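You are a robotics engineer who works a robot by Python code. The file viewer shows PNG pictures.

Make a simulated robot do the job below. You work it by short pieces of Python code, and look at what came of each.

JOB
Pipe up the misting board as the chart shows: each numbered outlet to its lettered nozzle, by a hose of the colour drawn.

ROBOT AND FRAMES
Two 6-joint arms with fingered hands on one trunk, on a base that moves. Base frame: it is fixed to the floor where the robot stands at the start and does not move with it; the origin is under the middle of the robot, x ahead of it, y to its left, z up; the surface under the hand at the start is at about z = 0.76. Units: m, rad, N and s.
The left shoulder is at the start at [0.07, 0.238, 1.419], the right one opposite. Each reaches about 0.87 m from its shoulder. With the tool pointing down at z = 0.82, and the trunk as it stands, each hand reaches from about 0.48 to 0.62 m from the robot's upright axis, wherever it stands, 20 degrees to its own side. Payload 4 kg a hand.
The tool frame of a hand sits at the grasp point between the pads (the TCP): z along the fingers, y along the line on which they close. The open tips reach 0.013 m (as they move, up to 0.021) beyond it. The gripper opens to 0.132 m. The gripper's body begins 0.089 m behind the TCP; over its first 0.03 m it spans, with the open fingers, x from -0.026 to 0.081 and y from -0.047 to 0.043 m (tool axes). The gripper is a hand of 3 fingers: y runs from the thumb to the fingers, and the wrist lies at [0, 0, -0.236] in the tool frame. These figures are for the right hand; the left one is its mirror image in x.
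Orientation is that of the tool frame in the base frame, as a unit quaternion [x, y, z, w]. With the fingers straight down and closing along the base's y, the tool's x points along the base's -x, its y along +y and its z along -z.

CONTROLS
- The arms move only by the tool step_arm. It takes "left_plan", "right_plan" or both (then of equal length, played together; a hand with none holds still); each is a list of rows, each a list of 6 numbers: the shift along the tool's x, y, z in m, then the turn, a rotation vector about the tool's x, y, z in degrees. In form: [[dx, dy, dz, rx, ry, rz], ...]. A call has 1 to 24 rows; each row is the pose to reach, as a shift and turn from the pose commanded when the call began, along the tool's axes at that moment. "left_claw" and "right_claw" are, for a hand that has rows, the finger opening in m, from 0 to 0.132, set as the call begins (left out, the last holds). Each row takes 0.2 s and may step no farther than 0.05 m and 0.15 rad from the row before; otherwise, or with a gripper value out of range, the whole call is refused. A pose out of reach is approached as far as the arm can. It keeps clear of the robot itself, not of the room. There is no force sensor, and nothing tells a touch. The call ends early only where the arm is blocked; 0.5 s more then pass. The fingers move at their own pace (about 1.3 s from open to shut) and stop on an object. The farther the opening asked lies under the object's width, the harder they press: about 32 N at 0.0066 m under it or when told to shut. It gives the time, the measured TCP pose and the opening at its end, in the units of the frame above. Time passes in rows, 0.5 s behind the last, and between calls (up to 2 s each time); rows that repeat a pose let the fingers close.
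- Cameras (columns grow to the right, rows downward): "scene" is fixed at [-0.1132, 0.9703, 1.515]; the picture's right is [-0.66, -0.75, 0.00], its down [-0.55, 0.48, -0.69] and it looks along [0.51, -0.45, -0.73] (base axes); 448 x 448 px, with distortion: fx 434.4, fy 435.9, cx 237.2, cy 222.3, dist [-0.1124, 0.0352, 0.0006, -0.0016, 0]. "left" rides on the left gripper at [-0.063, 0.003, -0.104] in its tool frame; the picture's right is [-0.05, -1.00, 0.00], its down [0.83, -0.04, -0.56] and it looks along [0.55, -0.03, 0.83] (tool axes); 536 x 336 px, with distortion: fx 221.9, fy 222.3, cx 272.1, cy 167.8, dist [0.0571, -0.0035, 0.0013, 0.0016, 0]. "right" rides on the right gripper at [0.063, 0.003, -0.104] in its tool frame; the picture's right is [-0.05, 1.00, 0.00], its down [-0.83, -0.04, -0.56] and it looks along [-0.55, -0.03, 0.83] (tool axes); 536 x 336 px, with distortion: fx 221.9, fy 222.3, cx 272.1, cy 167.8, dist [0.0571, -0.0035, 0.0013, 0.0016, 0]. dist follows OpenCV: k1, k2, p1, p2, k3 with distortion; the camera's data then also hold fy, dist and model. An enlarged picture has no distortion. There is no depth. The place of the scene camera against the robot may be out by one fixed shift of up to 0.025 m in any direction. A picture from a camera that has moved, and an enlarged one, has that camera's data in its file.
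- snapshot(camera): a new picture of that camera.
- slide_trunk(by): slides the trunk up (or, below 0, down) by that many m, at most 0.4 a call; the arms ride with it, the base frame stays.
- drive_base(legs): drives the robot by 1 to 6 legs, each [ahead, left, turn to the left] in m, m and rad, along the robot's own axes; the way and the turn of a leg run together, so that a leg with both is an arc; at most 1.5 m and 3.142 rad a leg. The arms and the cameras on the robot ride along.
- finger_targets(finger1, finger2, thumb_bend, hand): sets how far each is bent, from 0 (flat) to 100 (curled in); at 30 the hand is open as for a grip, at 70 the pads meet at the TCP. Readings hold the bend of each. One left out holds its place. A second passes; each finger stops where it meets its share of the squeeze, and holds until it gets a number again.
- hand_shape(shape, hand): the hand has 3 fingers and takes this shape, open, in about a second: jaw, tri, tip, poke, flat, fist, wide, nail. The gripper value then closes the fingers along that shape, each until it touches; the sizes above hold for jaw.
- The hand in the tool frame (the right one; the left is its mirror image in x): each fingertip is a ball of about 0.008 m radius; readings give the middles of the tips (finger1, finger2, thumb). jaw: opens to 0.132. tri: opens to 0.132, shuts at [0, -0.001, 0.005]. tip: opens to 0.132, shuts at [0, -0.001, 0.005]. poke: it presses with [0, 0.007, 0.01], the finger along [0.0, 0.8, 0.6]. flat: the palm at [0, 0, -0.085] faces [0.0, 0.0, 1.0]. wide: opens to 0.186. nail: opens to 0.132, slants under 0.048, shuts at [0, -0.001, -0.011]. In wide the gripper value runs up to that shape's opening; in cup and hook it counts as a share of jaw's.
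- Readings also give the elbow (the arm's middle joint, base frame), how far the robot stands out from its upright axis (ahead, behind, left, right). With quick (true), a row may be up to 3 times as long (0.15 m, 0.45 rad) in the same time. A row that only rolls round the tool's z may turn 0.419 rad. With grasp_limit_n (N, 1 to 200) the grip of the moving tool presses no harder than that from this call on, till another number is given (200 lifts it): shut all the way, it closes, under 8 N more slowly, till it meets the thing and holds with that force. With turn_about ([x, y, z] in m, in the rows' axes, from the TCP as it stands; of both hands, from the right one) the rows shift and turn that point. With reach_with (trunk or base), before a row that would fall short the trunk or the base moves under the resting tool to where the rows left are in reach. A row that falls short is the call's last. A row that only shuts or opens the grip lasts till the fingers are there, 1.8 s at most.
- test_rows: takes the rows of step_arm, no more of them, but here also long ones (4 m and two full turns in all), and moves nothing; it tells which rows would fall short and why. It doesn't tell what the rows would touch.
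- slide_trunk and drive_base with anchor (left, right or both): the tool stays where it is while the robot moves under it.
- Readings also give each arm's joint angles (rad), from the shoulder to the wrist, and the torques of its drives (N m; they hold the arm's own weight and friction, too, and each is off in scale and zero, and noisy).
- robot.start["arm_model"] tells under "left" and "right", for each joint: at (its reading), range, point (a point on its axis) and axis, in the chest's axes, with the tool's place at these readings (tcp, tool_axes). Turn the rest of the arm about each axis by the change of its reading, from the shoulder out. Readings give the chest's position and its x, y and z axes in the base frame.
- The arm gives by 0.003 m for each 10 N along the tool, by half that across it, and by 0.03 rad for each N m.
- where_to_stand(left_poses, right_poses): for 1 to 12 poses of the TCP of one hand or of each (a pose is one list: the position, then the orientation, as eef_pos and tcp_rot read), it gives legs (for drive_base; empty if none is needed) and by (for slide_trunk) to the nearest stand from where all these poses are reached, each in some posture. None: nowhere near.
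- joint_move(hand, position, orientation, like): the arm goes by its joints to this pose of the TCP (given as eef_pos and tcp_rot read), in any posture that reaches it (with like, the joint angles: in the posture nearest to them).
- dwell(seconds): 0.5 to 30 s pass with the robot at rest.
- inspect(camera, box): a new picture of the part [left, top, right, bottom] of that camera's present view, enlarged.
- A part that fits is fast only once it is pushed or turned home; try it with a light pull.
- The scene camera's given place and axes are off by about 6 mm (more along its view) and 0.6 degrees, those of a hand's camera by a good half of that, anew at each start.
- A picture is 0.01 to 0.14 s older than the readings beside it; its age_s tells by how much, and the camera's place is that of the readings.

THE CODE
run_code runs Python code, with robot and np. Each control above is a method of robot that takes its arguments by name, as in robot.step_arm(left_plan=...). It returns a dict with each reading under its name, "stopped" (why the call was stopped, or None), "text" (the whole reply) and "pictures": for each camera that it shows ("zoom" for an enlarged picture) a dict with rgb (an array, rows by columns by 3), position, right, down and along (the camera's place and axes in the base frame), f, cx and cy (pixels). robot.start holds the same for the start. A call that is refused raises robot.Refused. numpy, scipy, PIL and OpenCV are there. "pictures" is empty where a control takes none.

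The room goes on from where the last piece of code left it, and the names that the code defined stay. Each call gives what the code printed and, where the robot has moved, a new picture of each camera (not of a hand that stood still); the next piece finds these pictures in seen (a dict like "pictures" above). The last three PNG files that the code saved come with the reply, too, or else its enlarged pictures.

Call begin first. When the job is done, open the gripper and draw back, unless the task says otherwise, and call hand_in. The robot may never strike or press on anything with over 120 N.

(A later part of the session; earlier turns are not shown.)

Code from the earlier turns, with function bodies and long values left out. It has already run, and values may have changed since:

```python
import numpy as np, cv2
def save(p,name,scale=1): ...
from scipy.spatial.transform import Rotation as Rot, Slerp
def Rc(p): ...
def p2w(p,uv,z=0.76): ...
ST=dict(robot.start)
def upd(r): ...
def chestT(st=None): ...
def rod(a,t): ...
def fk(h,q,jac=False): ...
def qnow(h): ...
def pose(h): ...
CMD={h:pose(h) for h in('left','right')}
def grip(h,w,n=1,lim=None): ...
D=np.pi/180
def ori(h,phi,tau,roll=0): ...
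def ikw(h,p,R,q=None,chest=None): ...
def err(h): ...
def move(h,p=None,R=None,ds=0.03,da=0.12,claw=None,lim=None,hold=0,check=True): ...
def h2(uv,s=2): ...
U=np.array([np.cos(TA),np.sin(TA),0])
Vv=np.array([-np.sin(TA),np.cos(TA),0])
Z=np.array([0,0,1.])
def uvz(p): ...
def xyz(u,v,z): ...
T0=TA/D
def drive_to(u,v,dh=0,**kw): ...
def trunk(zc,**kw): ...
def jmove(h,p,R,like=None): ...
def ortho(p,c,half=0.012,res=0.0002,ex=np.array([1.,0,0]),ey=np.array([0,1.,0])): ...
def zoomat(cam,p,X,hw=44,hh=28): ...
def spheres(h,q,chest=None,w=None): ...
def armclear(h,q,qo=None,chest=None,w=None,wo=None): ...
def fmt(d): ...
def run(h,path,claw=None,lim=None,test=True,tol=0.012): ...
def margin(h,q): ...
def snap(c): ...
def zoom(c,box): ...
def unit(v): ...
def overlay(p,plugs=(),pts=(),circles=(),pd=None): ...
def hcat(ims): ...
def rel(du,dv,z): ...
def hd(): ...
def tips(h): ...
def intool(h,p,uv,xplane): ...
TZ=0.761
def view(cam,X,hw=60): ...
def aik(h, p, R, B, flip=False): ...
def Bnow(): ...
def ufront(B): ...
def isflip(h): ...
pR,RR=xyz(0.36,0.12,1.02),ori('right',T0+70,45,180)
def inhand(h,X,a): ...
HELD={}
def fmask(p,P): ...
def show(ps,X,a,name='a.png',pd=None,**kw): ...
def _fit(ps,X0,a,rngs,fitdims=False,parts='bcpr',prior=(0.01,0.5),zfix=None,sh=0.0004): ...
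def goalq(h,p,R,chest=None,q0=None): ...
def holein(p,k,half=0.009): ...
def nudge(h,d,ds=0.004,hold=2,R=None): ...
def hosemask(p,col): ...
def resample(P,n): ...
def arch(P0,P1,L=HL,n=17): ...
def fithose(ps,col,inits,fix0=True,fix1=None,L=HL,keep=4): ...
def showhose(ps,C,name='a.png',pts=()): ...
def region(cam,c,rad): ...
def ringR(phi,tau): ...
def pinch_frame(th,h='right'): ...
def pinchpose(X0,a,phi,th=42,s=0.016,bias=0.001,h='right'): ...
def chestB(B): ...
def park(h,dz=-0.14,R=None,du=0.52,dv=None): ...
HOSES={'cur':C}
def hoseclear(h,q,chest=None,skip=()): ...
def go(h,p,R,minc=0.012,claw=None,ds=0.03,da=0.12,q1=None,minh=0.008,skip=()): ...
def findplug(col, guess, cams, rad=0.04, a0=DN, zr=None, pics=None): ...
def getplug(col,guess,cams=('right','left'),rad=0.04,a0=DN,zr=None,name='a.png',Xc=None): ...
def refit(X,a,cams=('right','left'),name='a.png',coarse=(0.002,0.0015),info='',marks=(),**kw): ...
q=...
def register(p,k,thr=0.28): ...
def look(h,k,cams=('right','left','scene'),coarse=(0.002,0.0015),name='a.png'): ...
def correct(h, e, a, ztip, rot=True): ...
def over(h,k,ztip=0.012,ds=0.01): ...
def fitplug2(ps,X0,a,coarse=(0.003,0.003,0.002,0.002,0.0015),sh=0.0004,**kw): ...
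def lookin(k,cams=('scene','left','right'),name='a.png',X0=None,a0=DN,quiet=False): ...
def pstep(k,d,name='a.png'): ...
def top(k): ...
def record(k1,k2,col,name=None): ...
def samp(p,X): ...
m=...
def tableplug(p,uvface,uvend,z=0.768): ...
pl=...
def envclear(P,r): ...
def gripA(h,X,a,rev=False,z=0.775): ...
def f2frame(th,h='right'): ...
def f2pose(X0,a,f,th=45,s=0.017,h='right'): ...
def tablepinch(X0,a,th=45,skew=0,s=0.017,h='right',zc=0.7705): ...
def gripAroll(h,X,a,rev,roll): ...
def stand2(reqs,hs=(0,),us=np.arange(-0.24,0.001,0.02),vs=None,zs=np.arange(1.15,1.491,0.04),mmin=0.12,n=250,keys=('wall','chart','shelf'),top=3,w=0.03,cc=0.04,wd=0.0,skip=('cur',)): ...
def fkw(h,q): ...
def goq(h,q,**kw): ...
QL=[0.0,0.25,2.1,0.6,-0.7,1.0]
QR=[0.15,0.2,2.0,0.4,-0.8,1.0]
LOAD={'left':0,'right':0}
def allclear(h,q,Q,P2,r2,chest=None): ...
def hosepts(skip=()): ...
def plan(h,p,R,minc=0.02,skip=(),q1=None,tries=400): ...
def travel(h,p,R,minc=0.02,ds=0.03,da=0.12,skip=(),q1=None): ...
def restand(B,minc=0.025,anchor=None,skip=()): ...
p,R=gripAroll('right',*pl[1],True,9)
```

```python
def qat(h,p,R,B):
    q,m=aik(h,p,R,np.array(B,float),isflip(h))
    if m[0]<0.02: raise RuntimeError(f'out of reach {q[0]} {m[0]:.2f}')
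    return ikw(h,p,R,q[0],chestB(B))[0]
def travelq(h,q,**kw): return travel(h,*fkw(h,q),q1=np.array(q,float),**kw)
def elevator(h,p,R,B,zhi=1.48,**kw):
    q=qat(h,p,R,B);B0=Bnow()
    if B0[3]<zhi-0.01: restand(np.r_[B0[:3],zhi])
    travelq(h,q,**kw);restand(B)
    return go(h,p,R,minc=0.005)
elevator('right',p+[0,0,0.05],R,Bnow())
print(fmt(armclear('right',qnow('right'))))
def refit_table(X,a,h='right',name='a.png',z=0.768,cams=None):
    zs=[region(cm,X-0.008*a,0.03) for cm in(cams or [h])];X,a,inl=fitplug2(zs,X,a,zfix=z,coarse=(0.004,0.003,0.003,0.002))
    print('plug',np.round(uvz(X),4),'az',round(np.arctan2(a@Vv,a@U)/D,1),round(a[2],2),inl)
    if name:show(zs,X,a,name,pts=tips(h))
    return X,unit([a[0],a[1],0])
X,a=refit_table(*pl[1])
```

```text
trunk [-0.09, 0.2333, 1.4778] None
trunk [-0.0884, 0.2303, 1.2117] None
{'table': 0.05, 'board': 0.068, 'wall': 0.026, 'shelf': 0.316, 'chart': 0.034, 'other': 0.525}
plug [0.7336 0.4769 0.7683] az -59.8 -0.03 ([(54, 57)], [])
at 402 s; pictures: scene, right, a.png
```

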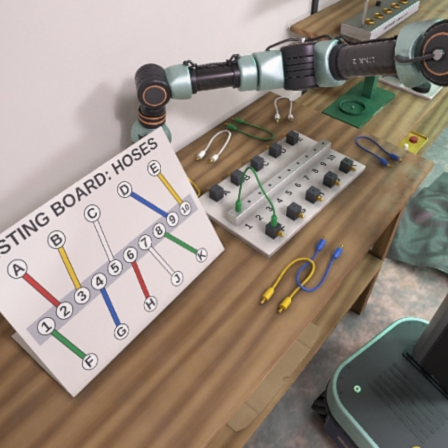

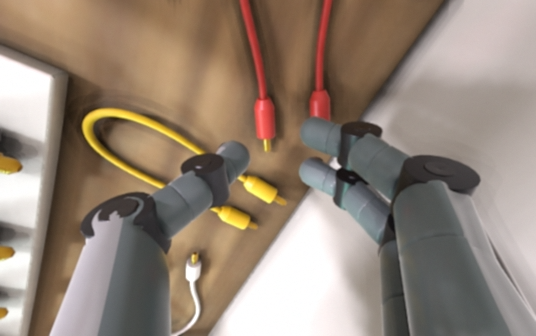

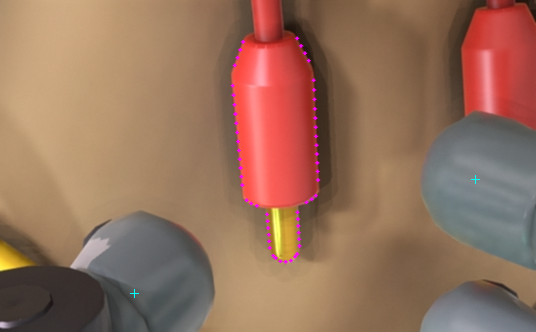

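```python
p,R=gripAroll('right',X,a,True,9);p[2]+=0.001
move('right',p+[0,0,0.012],R,ds=0.01,hold=2)
X,a=refit_table(X,a,name=None);P,Rm=pose('right');c=X-0.0125*a;e=c-(P+0.005*Rm[:,2]);e[2]=0;print(e*1000)
nudge('right',e+[0,0,-0.012],ds=0.004);print(err('right')[0]*1000,tips('right')[:,2])
z1=zoom('right',[200,90,340,200])
r=grip('right',0.0,n=3,lim=8);print(r['right_fingertips'])
nudge('right',[0,0,0.025],ds=0.006);print(ST['right_fingertips'])
z2=zoom('right',[200,90,340,200]);save(hcat([z1['rgb'],z2['rgb']]),'a.png')
```

```text
plug [0.7335 0.475  0.7686] az -59.9 -0.01 ([(54, 57)], [])
[ 1.9065 -2.7364  0.    ]
[-1.4731 -0.4947  0.3616] [0.7735 0.7759 0.7696]
[[0.0116, 0.0111, 0.0045], [-0.0117, 0.0118, 0.005], [-0.0007, -0.0138, 0.0037]]
[[0.0125, 0.0028, 0.0042], [-0.0126, 0.0025, 0.005], [-0.0003, -0.0047, 0.0031]]
at 408 s; pictures: scene, right, a.png
```

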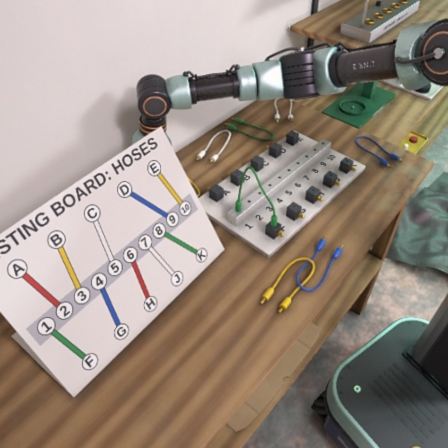

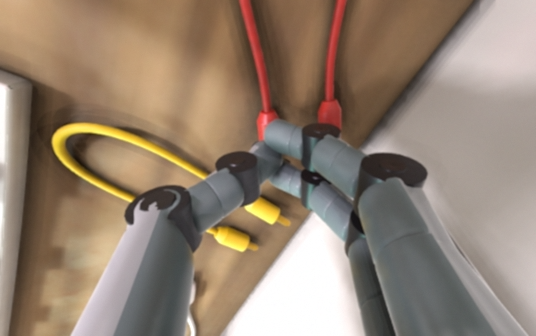

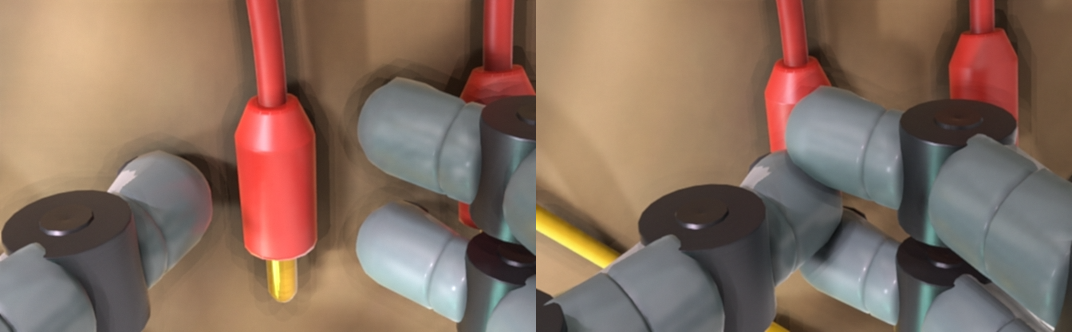

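```python
grip('right',0.024,n=2,lim=8)
X,a=refit_table(X,a,name=None)
p,R=gripAroll('right',X,a,True,6);p[2]-=0.002
move('right',p+[0,0,0.014],R,ds=0.01,hold=2);print(fmt(armclear('right',qnow('right'))))
X,a=refit_table(X,a,name=None);P,Rm=pose('right');c=X-0.0125*a;e=c-(P+0.005*Rm[:,2]);e[2]=0;print(e*1000)
nudge('right',e+[0,0,-0.014],ds=0.004);print(err('right')[0]*1000,tips('right')[:,2],ST['right_fingertips'])
z1=zoom('right',[200,90,340,200])
r=grip('right',0.0,n=3,lim=8);print(r['right_fingertips'],tips('right')[:,2],err('right')[0]*1000)
nudge('right',[0,0,0.025],ds=0.005);print(ST['right_fingertips'])
z2=zoom('right',[200,90,340,200]);save(hcat([z1['rgb'],z2['rgb']]),'a.png')
```

```text
plug [0.7356 0.4756 0.7682] az -58.9 -0.02 ([(53, 57)], [])
{'table': 0.013, 'board': 0.054, 'wall': 0.021, 'shelf': 0.352, 'chart': 0.036, 'other': 0.513}
plug [0.7351 0.4735 0.7689] az -59.3 -0.0 ([(55, 57)], [])
[ 0.4181 -1.7903  0.    ]
[-2.0235  0.0968  2.7274] [0.7733 0.7734 0.7707] [[0.012, 0.0195, 0.005], [-0.0124, 0.02, 0.005], [0.0005, -0.0198, 0.0034]]
[[0.0121, 0.0109, 0.0045], [-0.0124, 0.0107, 0.0049], [0.0004, -0.0137, 0.004]] [0.7725 0.7721 0.7703] [-2.2235  0.2968  2.3274]
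[[0.0121, 0.0109, 0.0045], [-0.0124, 0.0107, 0.0049], [0.0004, -0.0137, 0.004]]
at 415 s; pictures: scene, right, a.png
```

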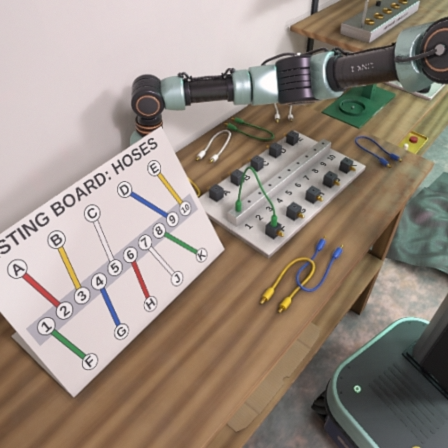

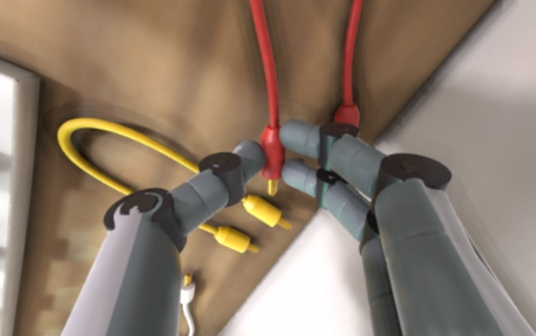

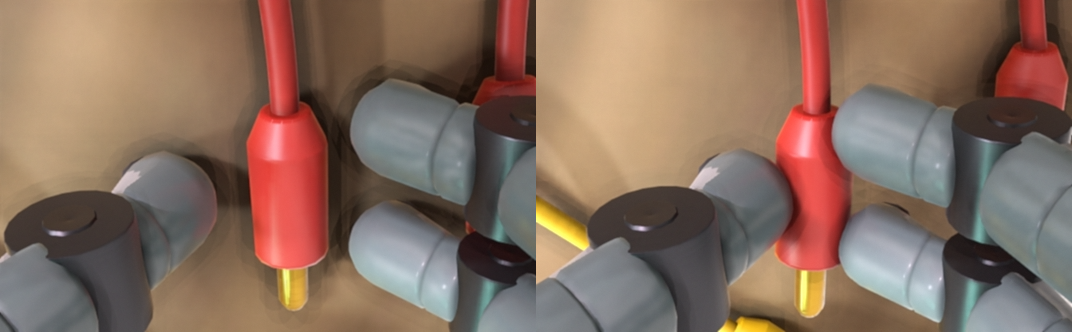

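```python
move('right',CMD['right'][0]+xyz(-0.005,-0.03,0.05),ds=0.01)
trunk(1.485)
print(ST['right_fingertips'],uvz(pose('right')[0]))
move('right',CMD['right'][0]+xyz(-0.02,-0.04,0.04),ds=0.01)
print(ST['right_fingertips'],uvz(pose('right')[0]),qnow('right'))
```

```text
trunk [-0.0878, 0.233, 1.4859] None
[[0.0123, 0.0028, 0.0051], [-0.0118, 0.0034, 0.0054], [-0.0003, -0.0051, 0.0032]] [0.724  0.4539 1.1209]
Traceback (most recent call last):
  File "code93", line 5, in <module>
    move('right',CMD['right'][0]+xyz(-0.02,-0.04,0.04),ds=0.01)
    ~~~~^^^^^^^^^^^^^^^^^^^^^^^^^^^^^^^^^^^^^^^^^^^^^^^^^^^^^^^
  File "code6", line 50, in move
    if w>0.002 or j>0.9: raise RuntimeError(f'unreachable {w:.4f} jump {j:.2f} q {q}')
                         ^^^^^^^^^^^^^^^^^^^^^^^^^^^^^^^^^^^^^^^^^^^^^^^^^^^^^^^^^^^^^
RuntimeError: unreachable 0.0653 jump 0.19 q [-0.5974  1.8151  1.4213  1.8238 -0.9344  0.6409]
at 422 s; pictures: scene, right, left
```

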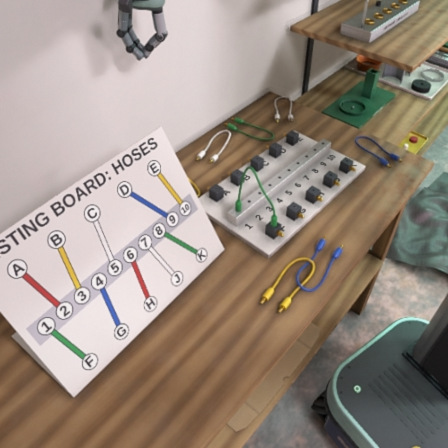

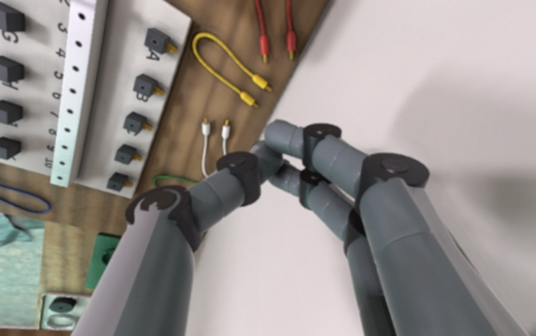

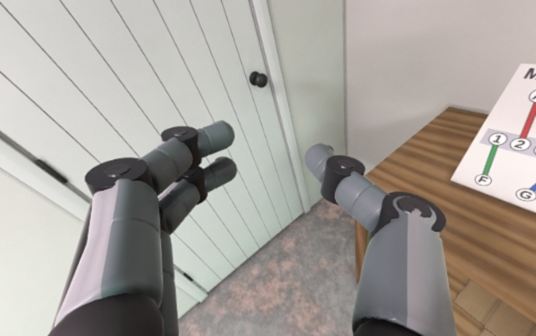

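```python
# tool pose at the time of that picture, from the camera's own pose
pn=snap('right');P,Rm=pose('right');Tc=(Rm.T@(pn['position']-P),Rm.T@Rc(pn));print(Tc)
CAMT={'right':Tc}
def toolof(p,h='right'):
    R=Rc(p)@CAMT[h][1].T;return np.array(p['position'])-R@CAMT[h][0],R
for zz_,tp in((z1,[[0.012,0.0195,0.005],[-0.0124,0.02,0.005],[0.0005,-0.0198,0.0034]]),(z2,[[0.0121,0.0109,0.0045],[-0.0124,0.0107,0.0049],[0.0004,-0.0137,0.004]])):
    P2_,R2_=toolof(zz_);zz_['caps']=(np.array([P2_+R2_@np.array(t) for t in tp]),np.full(3,0.009))
    Xh,ah,inl=fitplug2([zz_],P2_+R2_@np.array([-0.0125,0,0.007]),-R2_[:,0]);print(R2_.T@(Xh-0.012*ah-P2_),R2_.T@ah,inl,uvz(Xh))
    zz_['ov']=overlay(zz_,[(Xh,ah)],zz_['caps'][0])
save(hcat([z1['ov'],z2['ov']]),'a.png',1.4)
```

```text
(array([ 0.0603,  0.0021, -0.0963]), array([[-0.0529, -0.8316, -0.5529],
       [ 0.9986, -0.0438, -0.0296],
       [ 0.0004, -0.5537,  0.8327]]))
[0.0008 0.0015 0.0064] [-0.9994 -0.0054  0.0327] ([(56, 57)], []) [0.7366 0.4764 0.7693]
[-0.0007 -0.0006  0.0088] [-0.9934 -0.0817 -0.0807] ([(33, 34)], []) [0.7332 0.4739 0.7912]
at 422 s; pictures: a.png
```

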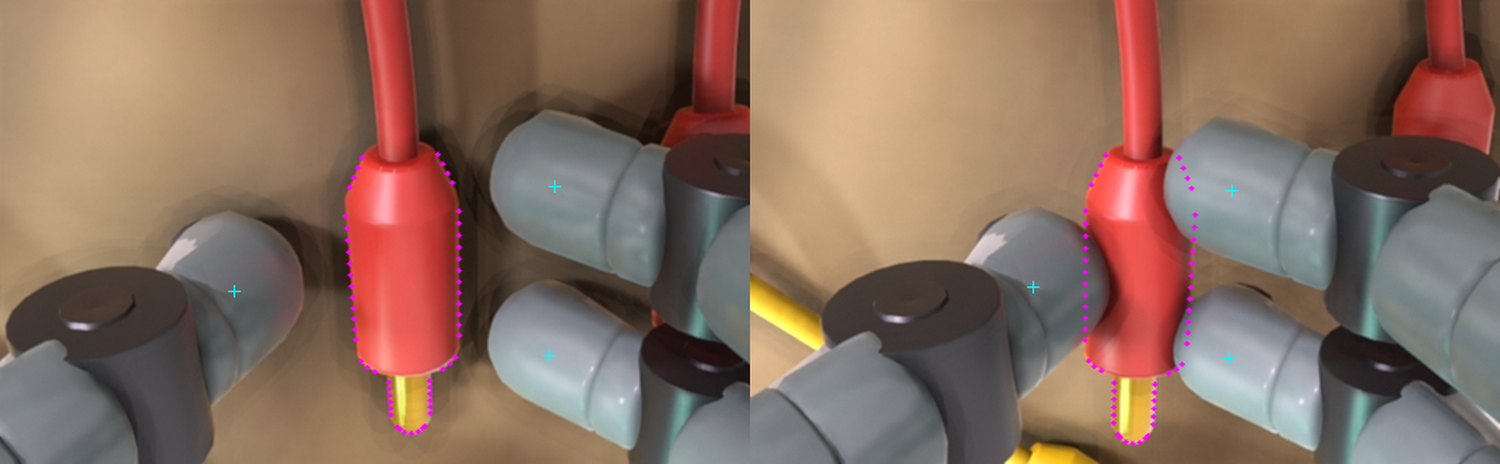

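```python
ims=[]
def side():
    zz=zoomat('scene',snap('scene'),pose('right')[0]+[0,0,0.012],37);P,R=pose('right')
    im,g=ortho(zz,P-0.012*R[:,2],0.055,0.00025,R[:,1],R[:,2]);im=im.copy()
    for t in ST['right_fingertips']: cv2.circle(im,(int((t[1]+0.055)/0.00025),int((t[2]+0.012+0.055)/0.00025)),2,(0,255,255),-1)
    return im
grip('right',0.009,n=2,lim=5);ims.append(side());print(ST['right_fingertips'])
upd(robot.hand_shape(shape='nail',hand='right'))
for w in(0.024,0.009):
    grip('right',w,n=2,lim=5);ims.append(side());print(ST['right_fingertips'])
save(hcat(ims),'a.png');save(zoom('right',[180,100,380,230]),'b.png',1.5)
print(pose('right')[1].T@unit(pose('right')[0]-snap('scene')['position']))
```

```text
[[0.0112, 0.0121, 0.0054], [-0.0124, 0.0123, 0.0042], [0.0009, -0.0134, 0.0041]]
[[0.0125, 0.0202, -0.011], [-0.0116, 0.0199, -0.0107], [0.0008, -0.0207, -0.0119]]
[[0.0128, 0.0131, -0.012], [-0.0117, 0.0117, -0.01], [0.0004, -0.014, -0.0116]]
[-0.848   0.2876  0.4452]
at 428 s; pictures: scene, right, a.png, b.png
```

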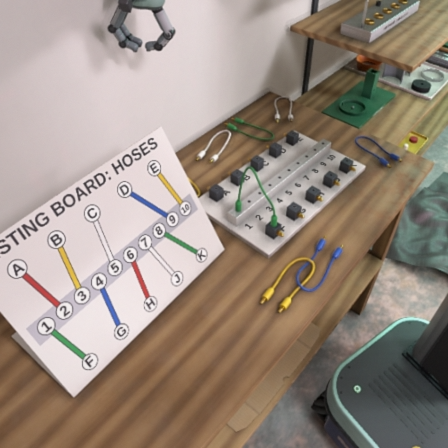

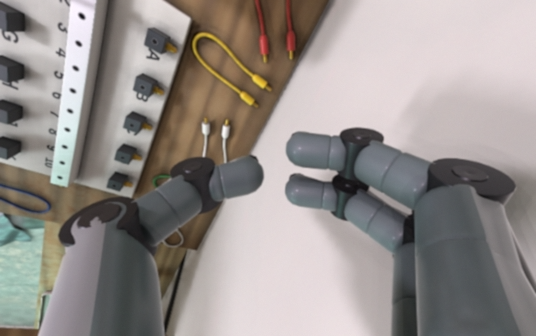

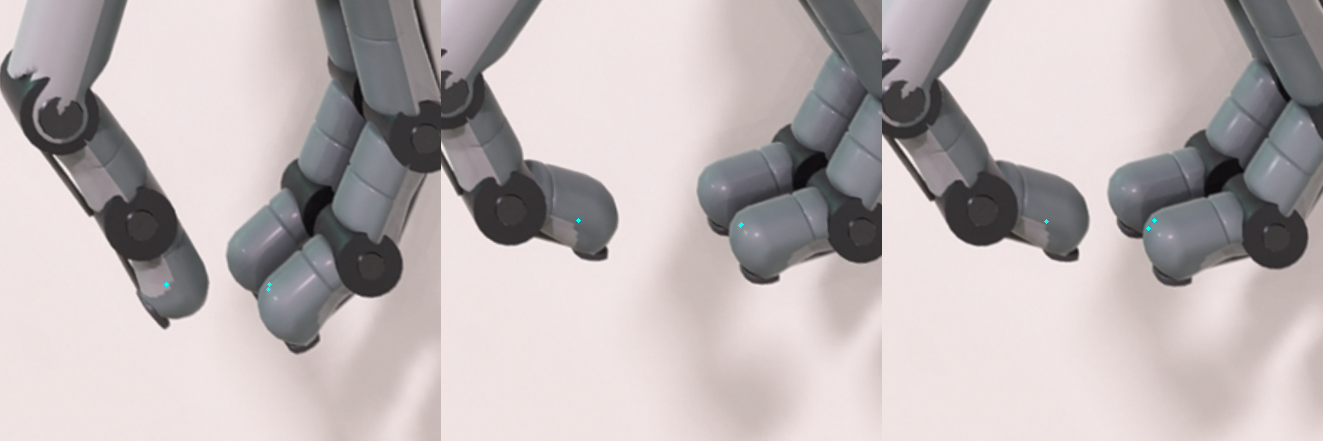

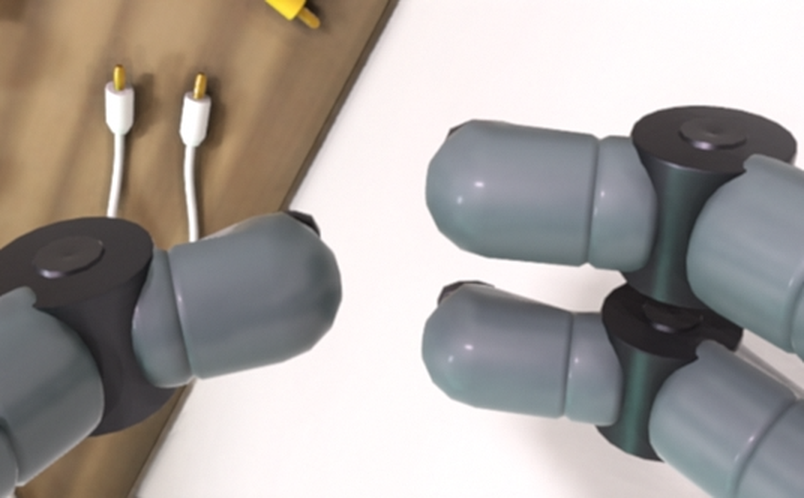

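```python
grip('right',0.024,n=2,lim=5)
def nailpose(h,X,a,rev=False,roll=0,pitch=0,s=0.013,press=0.001):
    az=np.arctan2(a[1],a[0])/D+(180 if rev else 0);R=rod(np.cross(Z,a),pitch*D)@rod(a,roll*D)@ori(h,az,0)
    c=X-s*a;c[2]=TZ+0.0095-press+abs(np.sin(roll*D))*0.012+abs(np.sin(pitch*D))*0.012;return c+0.011*R[:,2],R
p,R=nailpose('right',X,a,True,5)
q=qat('right',p+[0,0,0.05],R,[-0.055,0.24,75,1.21]);travelq('right',q);restand([-0.055,0.24,75.18,1.21],minc=0.015)
go('right',p+[0,0,0.035],R,minc=0.005)
Rv=snap('right');save(Rv,'b.png',2)
```

```text
trunk [-0.0885, 0.2317, 1.2105] None
at 435 s; pictures: scene, right, left, b.png
```

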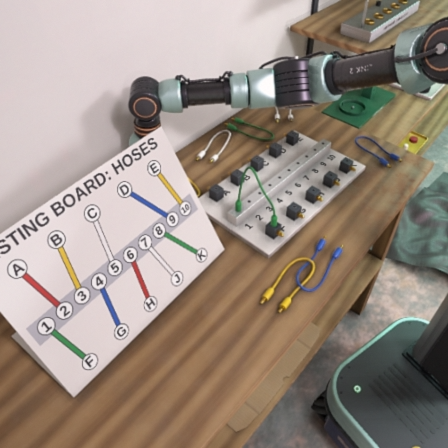

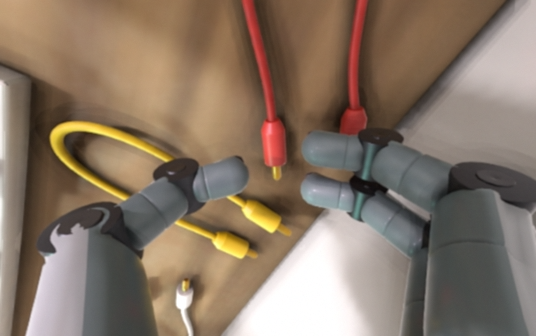

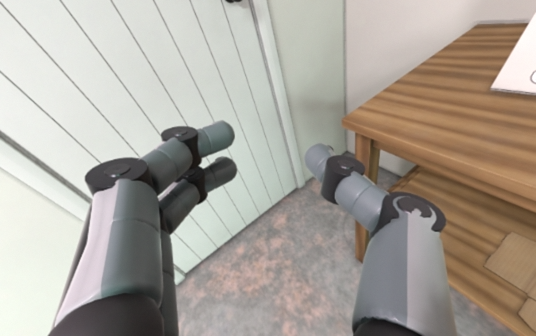

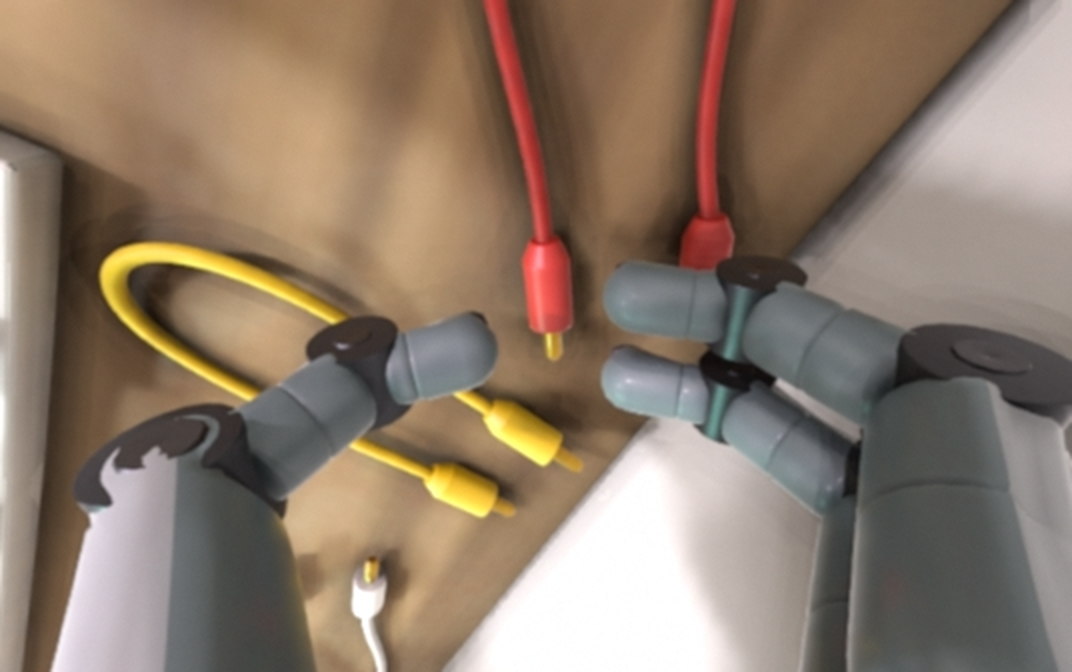

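```python
for nm,uv,xp in[('f1 mid',(985,357),0.012+0.011),('f1 mid outer',(1075,385),0.012+0.011),('f1 distal',(760,270),0.012+0.009),('thumb mid',(172,437),0.011),('thumb outer',(78,490),0.011),('thumb distal',(352,342),0.009)]:
    t=intool('right',Rv,h2(uv),xp);P,Rm=pose('right');print(nm,t,uvz(P+Rm@t))
X,a=refit_table(p2w(Rv,h2((552,328)),0.768),unit(p2w(Rv,h2((552,328)),0.768)-p2w(Rv,h2((545,242)),0.768)))
print('far plug rear',uvz(p2w(Rv,h2((708,218)),0.768)),'table edge',uvz(p2w(Rv,h2((650,420)),TZ)),uvz(p2w(Rv,h2((450,660)),TZ)))
```

```text
f1 mid [ 0.023   0.0538 -0.0503] [0.7602 0.5304 0.8471]
f1 mid outer [ 0.023   0.0585 -0.0559] [0.7638 0.5325 0.8531]
f1 distal [ 0.021   0.0399 -0.0186] [0.7518 0.523  0.8142]
thumb mid [ 0.011  -0.0597 -0.0468] [0.6696 0.4623 0.8334]
thumb outer [ 0.011  -0.0656 -0.0559] [0.6639 0.4589 0.842 ]
thumb distal [ 0.009  -0.0429 -0.0191] [0.6871 0.4704 0.8074]
plug [0.7382 0.4734 0.7687] az -57.7 -0.01 ([(56, 57)], [])
far plug rear [0.7629 0.5226 0.768 ] table edge [0.7997 0.4456 0.761 ] [0.7978 0.2342 0.761 ]
at 435 s; pictures: a.png
```

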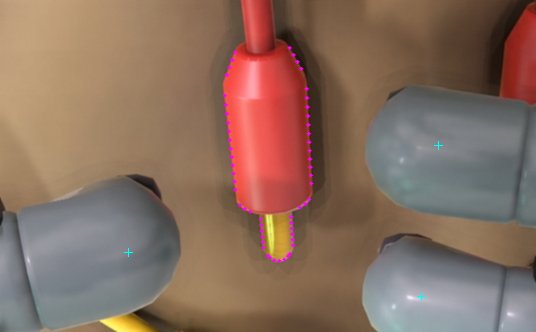

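```python
def heldfit(h,guess=None,name='a.png'):
    P,R=pose(h);Xh,ah=HELD[h] if guess is None else guess;zz=region(h,P+R@(Xh-0.008*ah),0.03)
    X,a,inl=fitplug2([zz],P+R@Xh,R@ah,coarse=(0.003,0.002));HELD[h]=inhand(h,X,a)
    print('held mid',np.round(inhand(h,X-0.013*a,a)[0]*1000,1),np.round(HELD[h][1],2),inl[0],np.round(np.array(ST[h+'_fingertips'])[:,1:].ravel()*1000,1))
    if name:show([zz],X,a,name,pts=tips(h))
    return zz
def nailpick(h,X,a,rev=False,roll=0,pitch=0,press=0.0015,lift=0.03,lim=5):
    p,R=nailpose(h,X,a,rev,roll,pitch,press=press)
    move(h,p+[0,0,0.016],R,ds=0.01,hold=2)
    X,a=refit_table(X,a,h,name=None);e=X-0.013*a-(tips(h)[:2].mean(0)+tips(h)[2])/2;e[2]=0
    nudge(h,e+[0,0,-0.016],ds=0.004);print('shift',np.round(e*1000,1),'err',np.round(err(h)[0]*1000,1),'tip z',tips(h)[:,2])
    z1=zoom(h,[190,100,350,210])
    grip(h,0.0,n=3,lim=lim);nudge(h,[0,0,lift],ds=0.006)
    sx=(1 if h=='right' else -1)*(-1 if rev else 1)
    z2=heldfit(h,(np.array([0.013*sx,0,-0.008]),np.array([sx,0,0.])),None);save(hcat([z1['rgb'],z2['rgb']]),'a.png')
nailpick('right',X,a,True,5)
upd(robot.dwell(seconds=5));heldfit('right',name='b.png');
```

```text
plug [0.7388 0.4733 0.7691] az -57.6 -0.0 ([(57, 57)], [])
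shift [-0.1  1.4  0. ] err [ 0.3 -0.6  0. ] tip z [0.7702 0.7716 0.7699]
held mid [  2.1  -0.1 -13.4] [-1.   -0.05  0.  ] [(36, 39)] [ 11.7 -11.2  11.8 -10.4 -14.4 -12.4]
held mid [  0.1  -0.5 -11. ] [-1.   -0.04  0.02] [(32, 38)] [ 11.7 -11.2  12.4 -10.1 -14.4 -12.4]
at 447 s; pictures: scene, right, a.png, b.png
```

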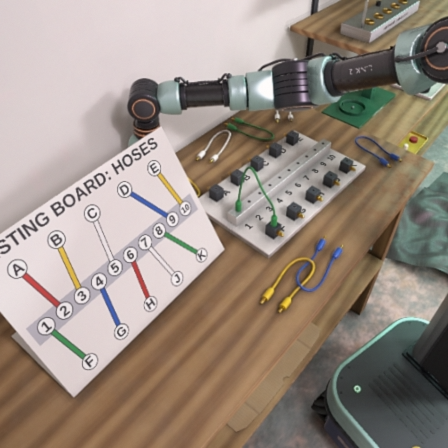

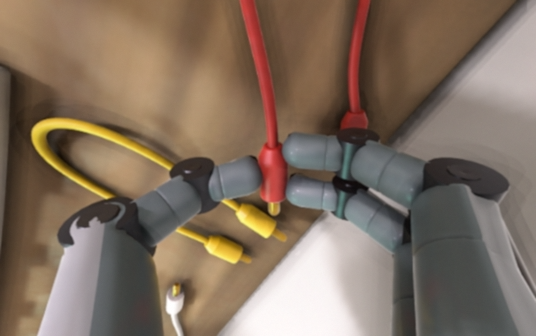

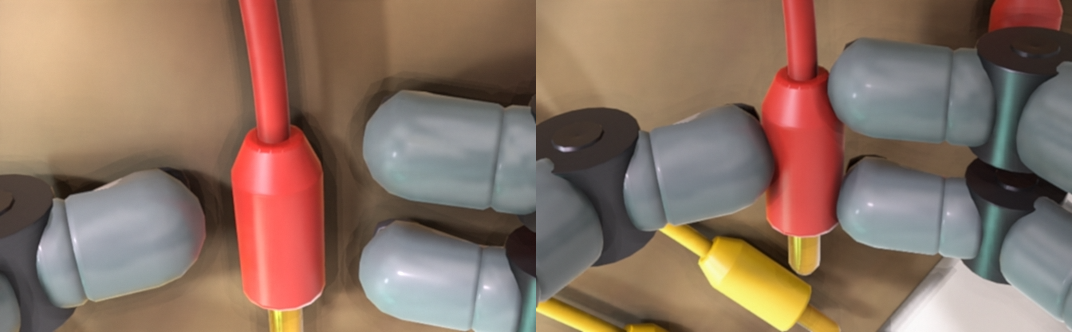

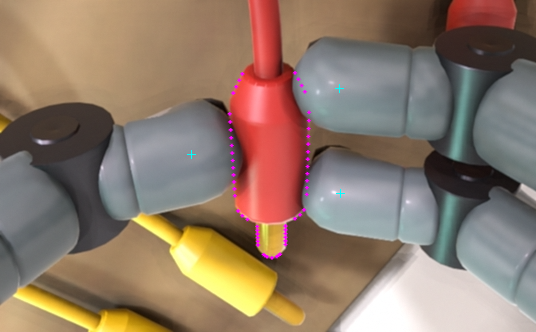

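```python
move('right',CMD['right'][0]+xyz(-0.01,-0.015,0.04),ds=0.008)
trunk(1.485)
print(ST['right_fingertips'],uvz(pose('right')[0]),qnow('right'))
heldfit('right',name=None);
```

```text
trunk [-0.0884, 0.2343, 1.4821] None
[[0.0124, 0.0081, -0.0124], [-0.0118, 0.0109, -0.0102], [0.0006, -0.0134, -0.0127]] [0.7219 0.4716 1.1009] [ 0.206  1.129  1.115  1.056 -1.487  0.34 ]
held mid [-4.  -0.5 -7.7] [-0.98 -0.06  0.2 ] [(13, 17)] [  8.1 -12.4  10.9 -10.2 -13.4 -12.7]
at 453 s; pictures: scene, right, left, 1100_zoom.png
```

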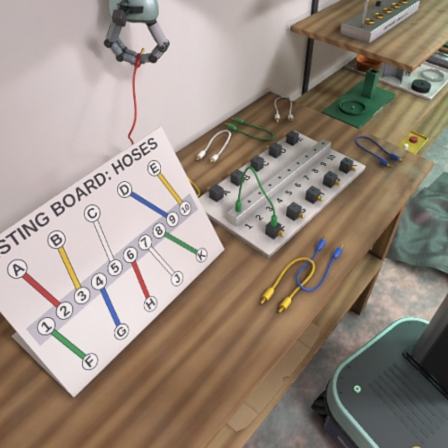

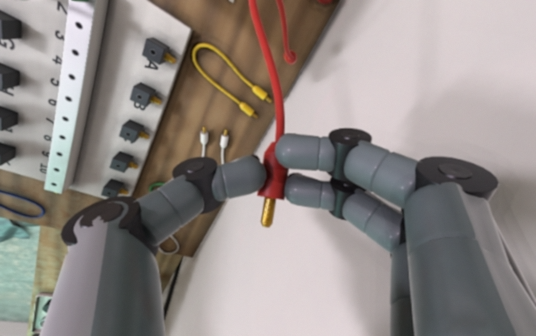

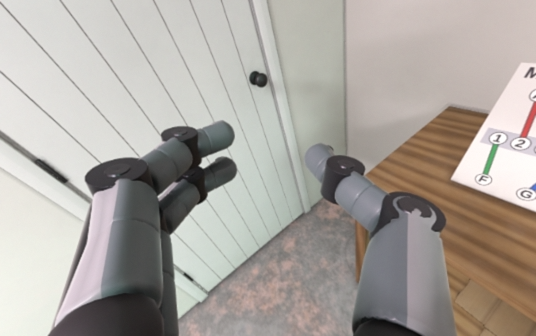

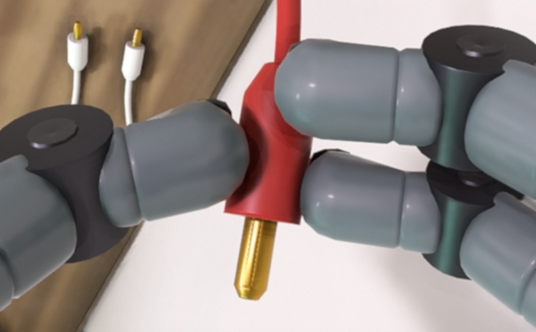

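```python
R1_=ori('right',T0-58,40,180);p1=xyz(0.70,0.39,1.17);print(aik('right',p1,R1_,Bnow()))
go('right',p1,R1_,ds=0.015,da=0.08)
print(ST['right_fingertips'])
for az in(-58,-30,0,30,60,90):
    print(az,aik('right',xyz(0.33,0.70,1.12),ori('right',T0+az,40,180),Bnow()),aik('right',xyz(0.33,0.70,0.77),ori('right',T0+az,0,180),[-0.055,0.24,75,1.25]))
```

```text
(array([[ 0.1895,  1.0475,  1.4192,  0.3999, -2.0476,  0.4326]]), array([-0.0476]))
Traceback (most recent call last):
  File "code100", line 3, in <module>
    go('right',p1,R1_,ds=0.015,da=0.08)
    ~~^^^^^^^^^^^^^^^^^^^^^^^^^^^^^^^^^
  File "code66", line 8, in go
    path,qs=jpath(h,np.array(p,float),R,q1,ds,da);cl=[armclear(h,q) for q in qs[1:]]
            ~~~~~^^^^^^^^^^^^^^^^^^^^^^^^^^^^^^^^
  File "code20", line 38, in jpath
    q0=qnow(h);q1=goalq(h,p,R) if q1 is None else q1;c,A=chestT()
                  ~~~~~^^^^^^^
  File "code55", line 6, in goalq
    if e>5e-4 or margin(h,q2)<-0.03: raise RuntimeError(f'out of reach {q2} {e:.4f}')
                                     ^^^^^^^^^^^^^^^^^^^^^^^^^^^^^^^^^^^^^^^^^^^^^^^^
RuntimeError: out of reach [ 0.206   1.0319  1.4285  0.3749 -2.0071  0.4234] 0.0223
at 453 s; pictures: none, as the robot has not moved
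```

```python
LOAD['right']=0.285
for pp,az,ta in[((0.69,0.40,1.20),0,35),((0.69,0.42,1.22),15,45),((0.66,0.44,1.28),20,55),((0.45,0.55,1.30),50,60),((0.33,0.72,1.15),75,50)]:
    q,m=aik('right',xyz(*pp),ori('right',T0+az,ta,180),Bnow());print(pp,az,ta,q,m,fmt(allclear('right',q[0],hosepts(),*spheres('left',qnow('left')))))
print(fmt(allclear('right',qnow('right'),hosepts(),*spheres('left',qnow('left')))))
for az in(30,60,90):print(az,aik('right',xyz(0.33,0.72,0.77),ori('right',T0+az,0,180),[-0.055,0.24,75,1.3]))
```

```text
(0.69, 0.4, 1.2) 0 35 [[-0.3566  1.5708  1.9695  0.8152 -1.396   0.323 ]] [-9.] {'table': 0.392, 'board': 0.35, 'wall': 0.158, 'shelf': 0.348, 'chart': 0.124, 'other': 0.551, 'hose': 0.272, 'load': 0.003}
(0.69, 0.42, 1.22) 15 45 [[-0.4269  1.5708  2.0881  0.5375 -1.3408  0.2928]] [-9.] {'table': 0.402, 'board': 0.363, 'wall': 0.175, 'shelf': 0.346, 'chart': 0.133, 'other': 0.551, 'hose': 0.26, 'load': -0.028}
(0.66, 0.44, 1.28) 20 55 [[-0.3318  1.5708  2.2862  0.4012 -1.5386  0.2815]] [-9.] {'table': 0.471, 'board': 0.435, 'wall': 0.214, 'shelf': 0.348, 'chart': 0.205, 'other': 0.519, 'hose': 0.306, 'load': -0.031}
(0.45, 0.55, 1.3) 50 60 [[-0.3566  1.5708  2.6871  0.1969 -1.5045  0.1395]] [-9.] {'table': 0.511, 'board': 0.468, 'wall': 0.22, 'shelf': 0.348, 'chart': 0.31, 'other': 0.46, 'hose': 0.351, 'load': 0.121}
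(0.33, 0.72, 1.15) 75 50 [[-0.0158  0.0685  2.1382  0.0414 -1.249  -1.5274]] [0.3118] {'table': 0.326, 'board': 0.309, 'wall': 0.425, 'shelf': 0.416, 'chart': 0.268, 'other': 0.356, 'hose': 0.283, 'load': 0.102}
{'table': 0.33, 'board': 0.302, 'wall': 0.029, 'shelf': 0.335, 'chart': 0.124, 'other': 0.526, 'hose': 0.28, 'load': 0.053}
30 (array([[ 0.487 ,  0.0197,  1.0976,  0.0174, -1.5847, -0.7944]]), array([0.4153]))
60 (array([[ 0.487 ,  0.0197,  1.0976,  0.0174, -1.5847, -1.318 ]]), array([0.4153]))
90 (array([[ 0.487 ,  0.0197,  1.0976,  0.0174, -1.5847, -1.8416]]), array([0.4153]))
at 453 s; pictures: none, as the robot has not moved
```

```python
restand([-0.06,0.08,75,1.482])
robot.dwell(seconds=1.5)
print(ST['right_fingertips'],uvz(pose('right')[0]))
X,a=getplug('red',pose('right')[0]-[0,0,0.24],cams=('scene','right'),rad=0.06,zr=0.04)
print(uvz(X-pose('right')[0]))
```

```text
base [-0.0624  0.0832 74.7216] None
[[0.0124, 0.0081, -0.0124], [-0.0118, 0.0109, -0.0102], [0.0006, -0.0134, -0.0127]] [0.7174 0.3067 1.1027]
plug [0.7443 0.3471 0.871 ] [ 0.016  0.004 -1.   ] ([(57, 57), (38, 50)], [[-0.3, 0.1]]) 6.5
[ 0.0269  0.0405 -0.2317]
at 457 s; pictures: scene, right, left, a.png
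```

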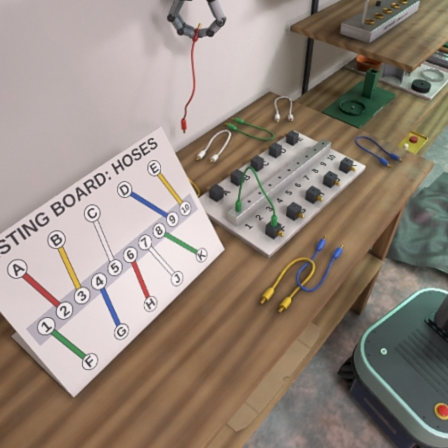

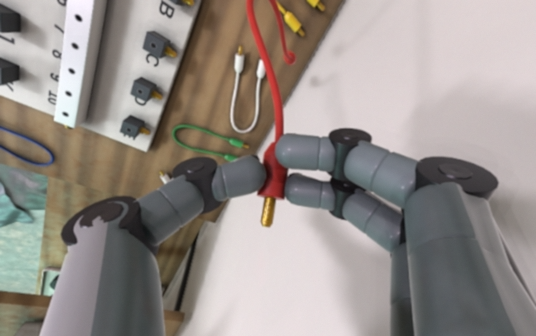

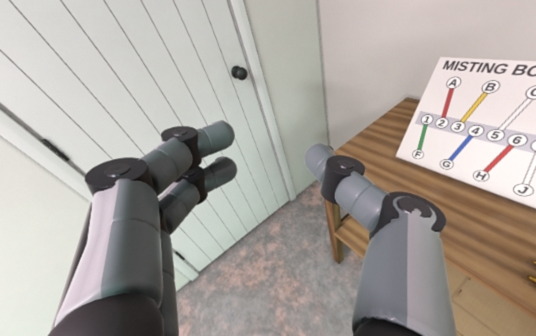

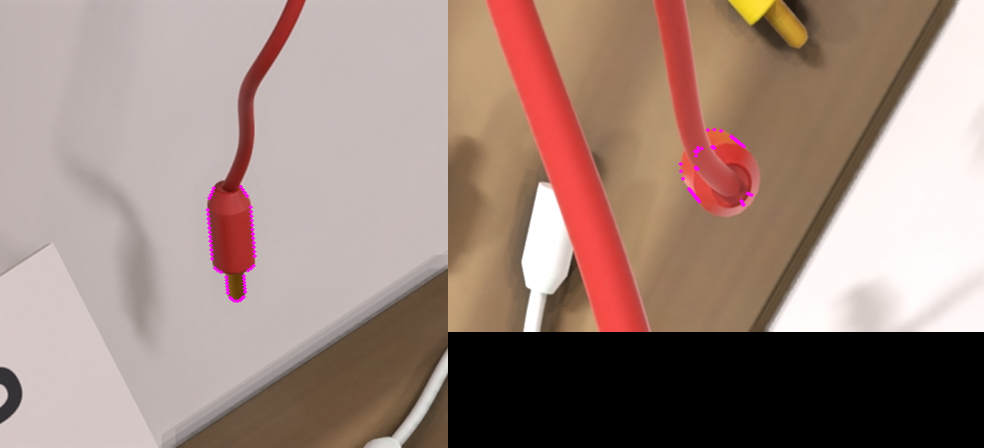

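```python
LOAD['right']=0.26
def trytravel(h,cands,minc=0.02,**kw):
    for p,R in cands:
        try: qs=plan(h,p,R,minc,tries=1500)
        except RuntimeError as e: print(e);continue
        for a_,b_ in zip(qs,qs[1:]):
            for t in(0.25,0.5,0.75,1): pp,RR=fkw(h,a_+(b_-a_)*t);print('  ',np.round(uvz(pp),3),np.round(uvz(RR[:,0]),2))
        return p,R
pr=trytravel('right',[(xyz(0.33,0.62,1.17),ori('right',T0+50,50,180)),(xyz(0.33,0.62,1.25),ori('right',T0+50,60,180))])
```

```text
out of reach [ 0.2258 -0.3045  1.8721 -0.606  -1.248  -1.269 ] -0.52
out of reach [ 0.2319 -0.416   2.0081 -0.7123 -1.167  -1.3781] -0.86
at 457 s; pictures: none, as the robot has not moved
```

```python
pr=trytravel('right',[(xyz(0.40,0.58,1.25),ori('right',T0+55,60,180)),(xyz(0.42,0.58,1.27),ori('right',T0+45,60,180))])
print(qnow('right'),goalq('right',*pr) if pr else None)
```

```text
[0.672 0.361 1.124] [-0.79  0.61 -0.04]
   [0.624 0.41  1.156] [-0.94  0.33 -0.13]
   [0.577 0.448 1.2  ] [-0.97  0.06 -0.25]
   [0.532 0.473 1.252] [-0.9  -0.16 -0.41]
   [0.495 0.519 1.233] [-0.79 -0.3  -0.53]
   [0.458 0.552 1.228] [-0.64 -0.38 -0.67]
   [0.426 0.573 1.235] [-0.47 -0.4  -0.78]
   [0.4  0.58 1.25] [-0.29 -0.41 -0.87]
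[ 0.206  1.129  1.115  1.056 -1.487  0.34 ] [ 0.1959  0.0148  2.1269 -0.2998 -1.3186 -1.3076]
at 457 s; pictures: none, as the robot has not moved
```

```python
qs=plan('right',*pr,0.02,tries=1500)
travel('right',*pr,ds=0.02,da=0.08);print(ST['right_fingertips'])
go('right',xyz(0.37,0.56,1.25),ori('right',T0+65,55,180),ds=0.015)
restand([-0.075,0.28,75,1.482])
print(uvz(pose('right')[0]),ST['right_fingertips'])
go('right',xyz(0.34,0.76,1.08),ori('right',T0+75,35,180),ds=0.015,da=0.08)
robot.dwell(seconds=1.5);print(ST['right_fingertips'])
```

```text
[[0.0124, 0.0081, -0.0124], [-0.0121, 0.0117, -0.0112], [-0.0008, -0.0122, -0.013]]
base [-0.0796  0.2776 75.0654] None
[0.3537 0.7606 1.2502] [[0.0124, 0.0081, -0.0124], [-0.0121, 0.012, -0.009], [-0.0008, -0.0122, -0.013]]
[[0.0124, 0.0081, -0.0124], [-0.0116, 0.0109, -0.0102], [-0.0003, -0.0125, -0.0127]]
at 480 s; pictures: scene, right, left
```

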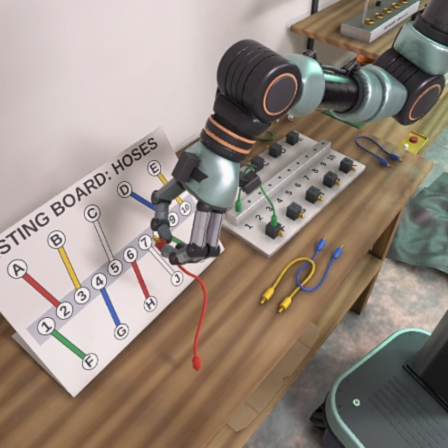

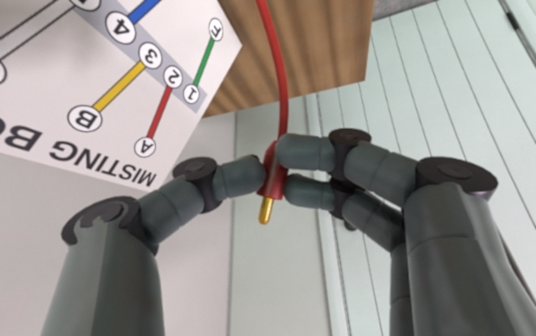

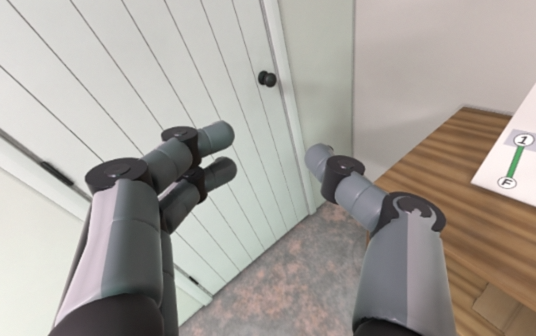

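```python
LOAD['right']=0
restand([-0.08,0.36,75,1.482])
go('right',xyz(0.35,0.84,1.03),ori('right',T0+80,10,180),ds=0.015,da=0.08)
trunk(1.40)
go('right',xyz(0.35,0.79,0.88),ori('right',T0+85,0,180),ds=0.012,da=0.08)
s1=view('scene',xyz(0.34,0.78,0.8),90)
move('right',xyz(0.35,0.81,0.766),ds=0.01,hold=1)
s2=view('scene',xyz(0.34,0.78,0.8),90)
save(hcat([s1['rgb'],s2['rgb']]),'a.png');print(ST['right_fingertips'],tips('right')[:,2])
```

```text
base [-0.0751  0.3584 75.0654] None
trunk [-0.1268, 0.3504, 1.4011] None
[[0.0115, 0.0078, -0.0137], [-0.0123, 0.0121, -0.0096], [-0.0003, -0.0125, -0.0127]] [0.7795 0.7753 0.7786]
at 492 s; pictures: scene, right, left, a.png
```

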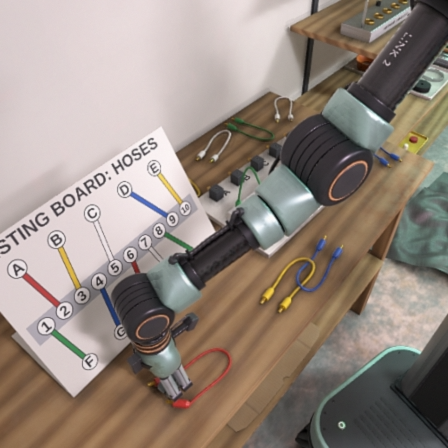

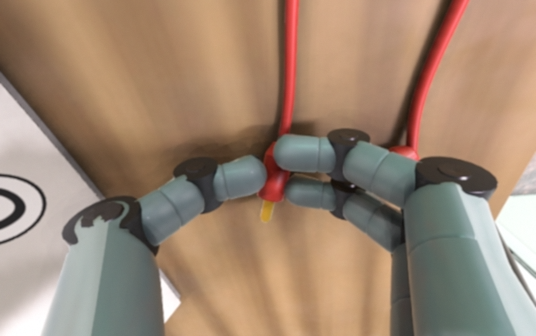

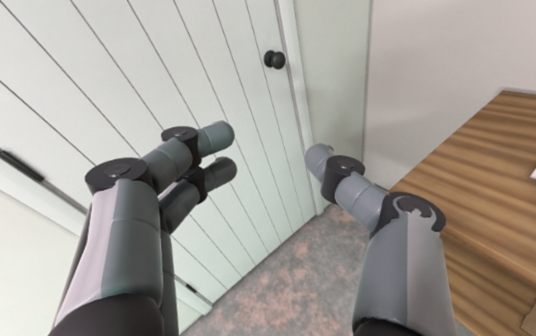

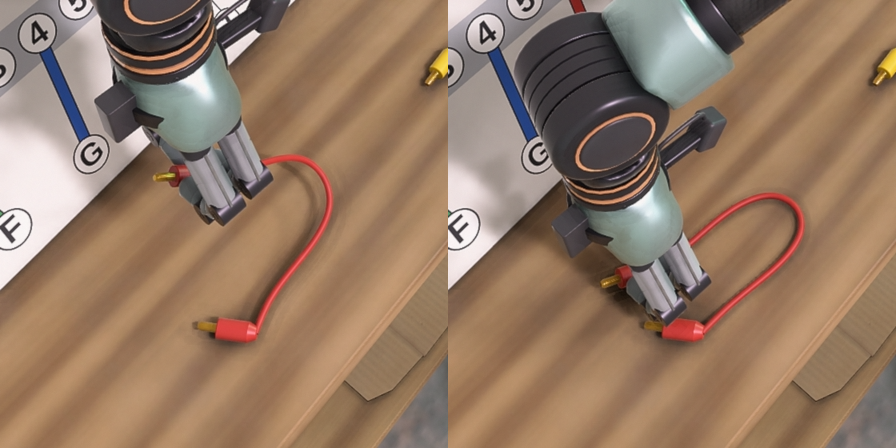

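```python
nudge('right',[0,0,-0.004],hold=0);grip('right',0.03,n=2,lim=5);nudge('right',[0,0,0.10],ds=0.015,hold=0)
RED1=p2w(snap('right'),(268,160),0.768)
upd(robot.hand_shape(shape='jaw',hand='right'));grip('right',0.028,n=2,lim=5)
p,R=tablepinch(*pl[3],40,-22);B=[-0.05,0.24,75,1.19]
for d in([0,0,0],xyz(0,-0.06,0.04),xyz(0,-0.12,0.04),xyz(0,-0.23,0.0)):
    q,m=aik('right',p+d,R,np.array(B));print(q,m,fmt(allclear('right',q[0],hosepts(),np.full((1,3),9.),np.zeros(1),chestB(B))))
```

```text
[[ 0.6734  0.7651  0.4479  1.4806 -0.9936 -0.2635]] [0.0223] {'table': -0.0, 'board': 0.095, 'wall': 0.028, 'shelf': 0.412, 'chart': 0.022, 'other': 14.273, 'hose': 0.032}
[[ 0.2433  0.9859  0.9349  1.7357 -0.9427 -0.0187]] [0.4119] {'table': 0.04, 'board': 0.099, 'wall': 0.028, 'shelf': 0.34, 'chart': 0.03, 'other': 14.28, 'hose': 0.094}
[[-0.109   1.1788  1.0755  2.1328 -0.8025 -0.1251]] [0.2712] {'table': 0.04, 'board': 0.057, 'wall': 0.028, 'shelf': 0.279, 'chart': 0.062, 'other': 14.31, 'hose': 0.143}
[[-0.7008  1.3835  1.0775  3.0425 -0.7289 -0.7502]] [-0.1825] {'table': 0.0, 'board': 0.028, 'wall': 0.028, 'shelf': 0.243, 'chart': 0.138, 'other': 14.388, 'hose': 0.16}
at 500 s; pictures: scene, right
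```

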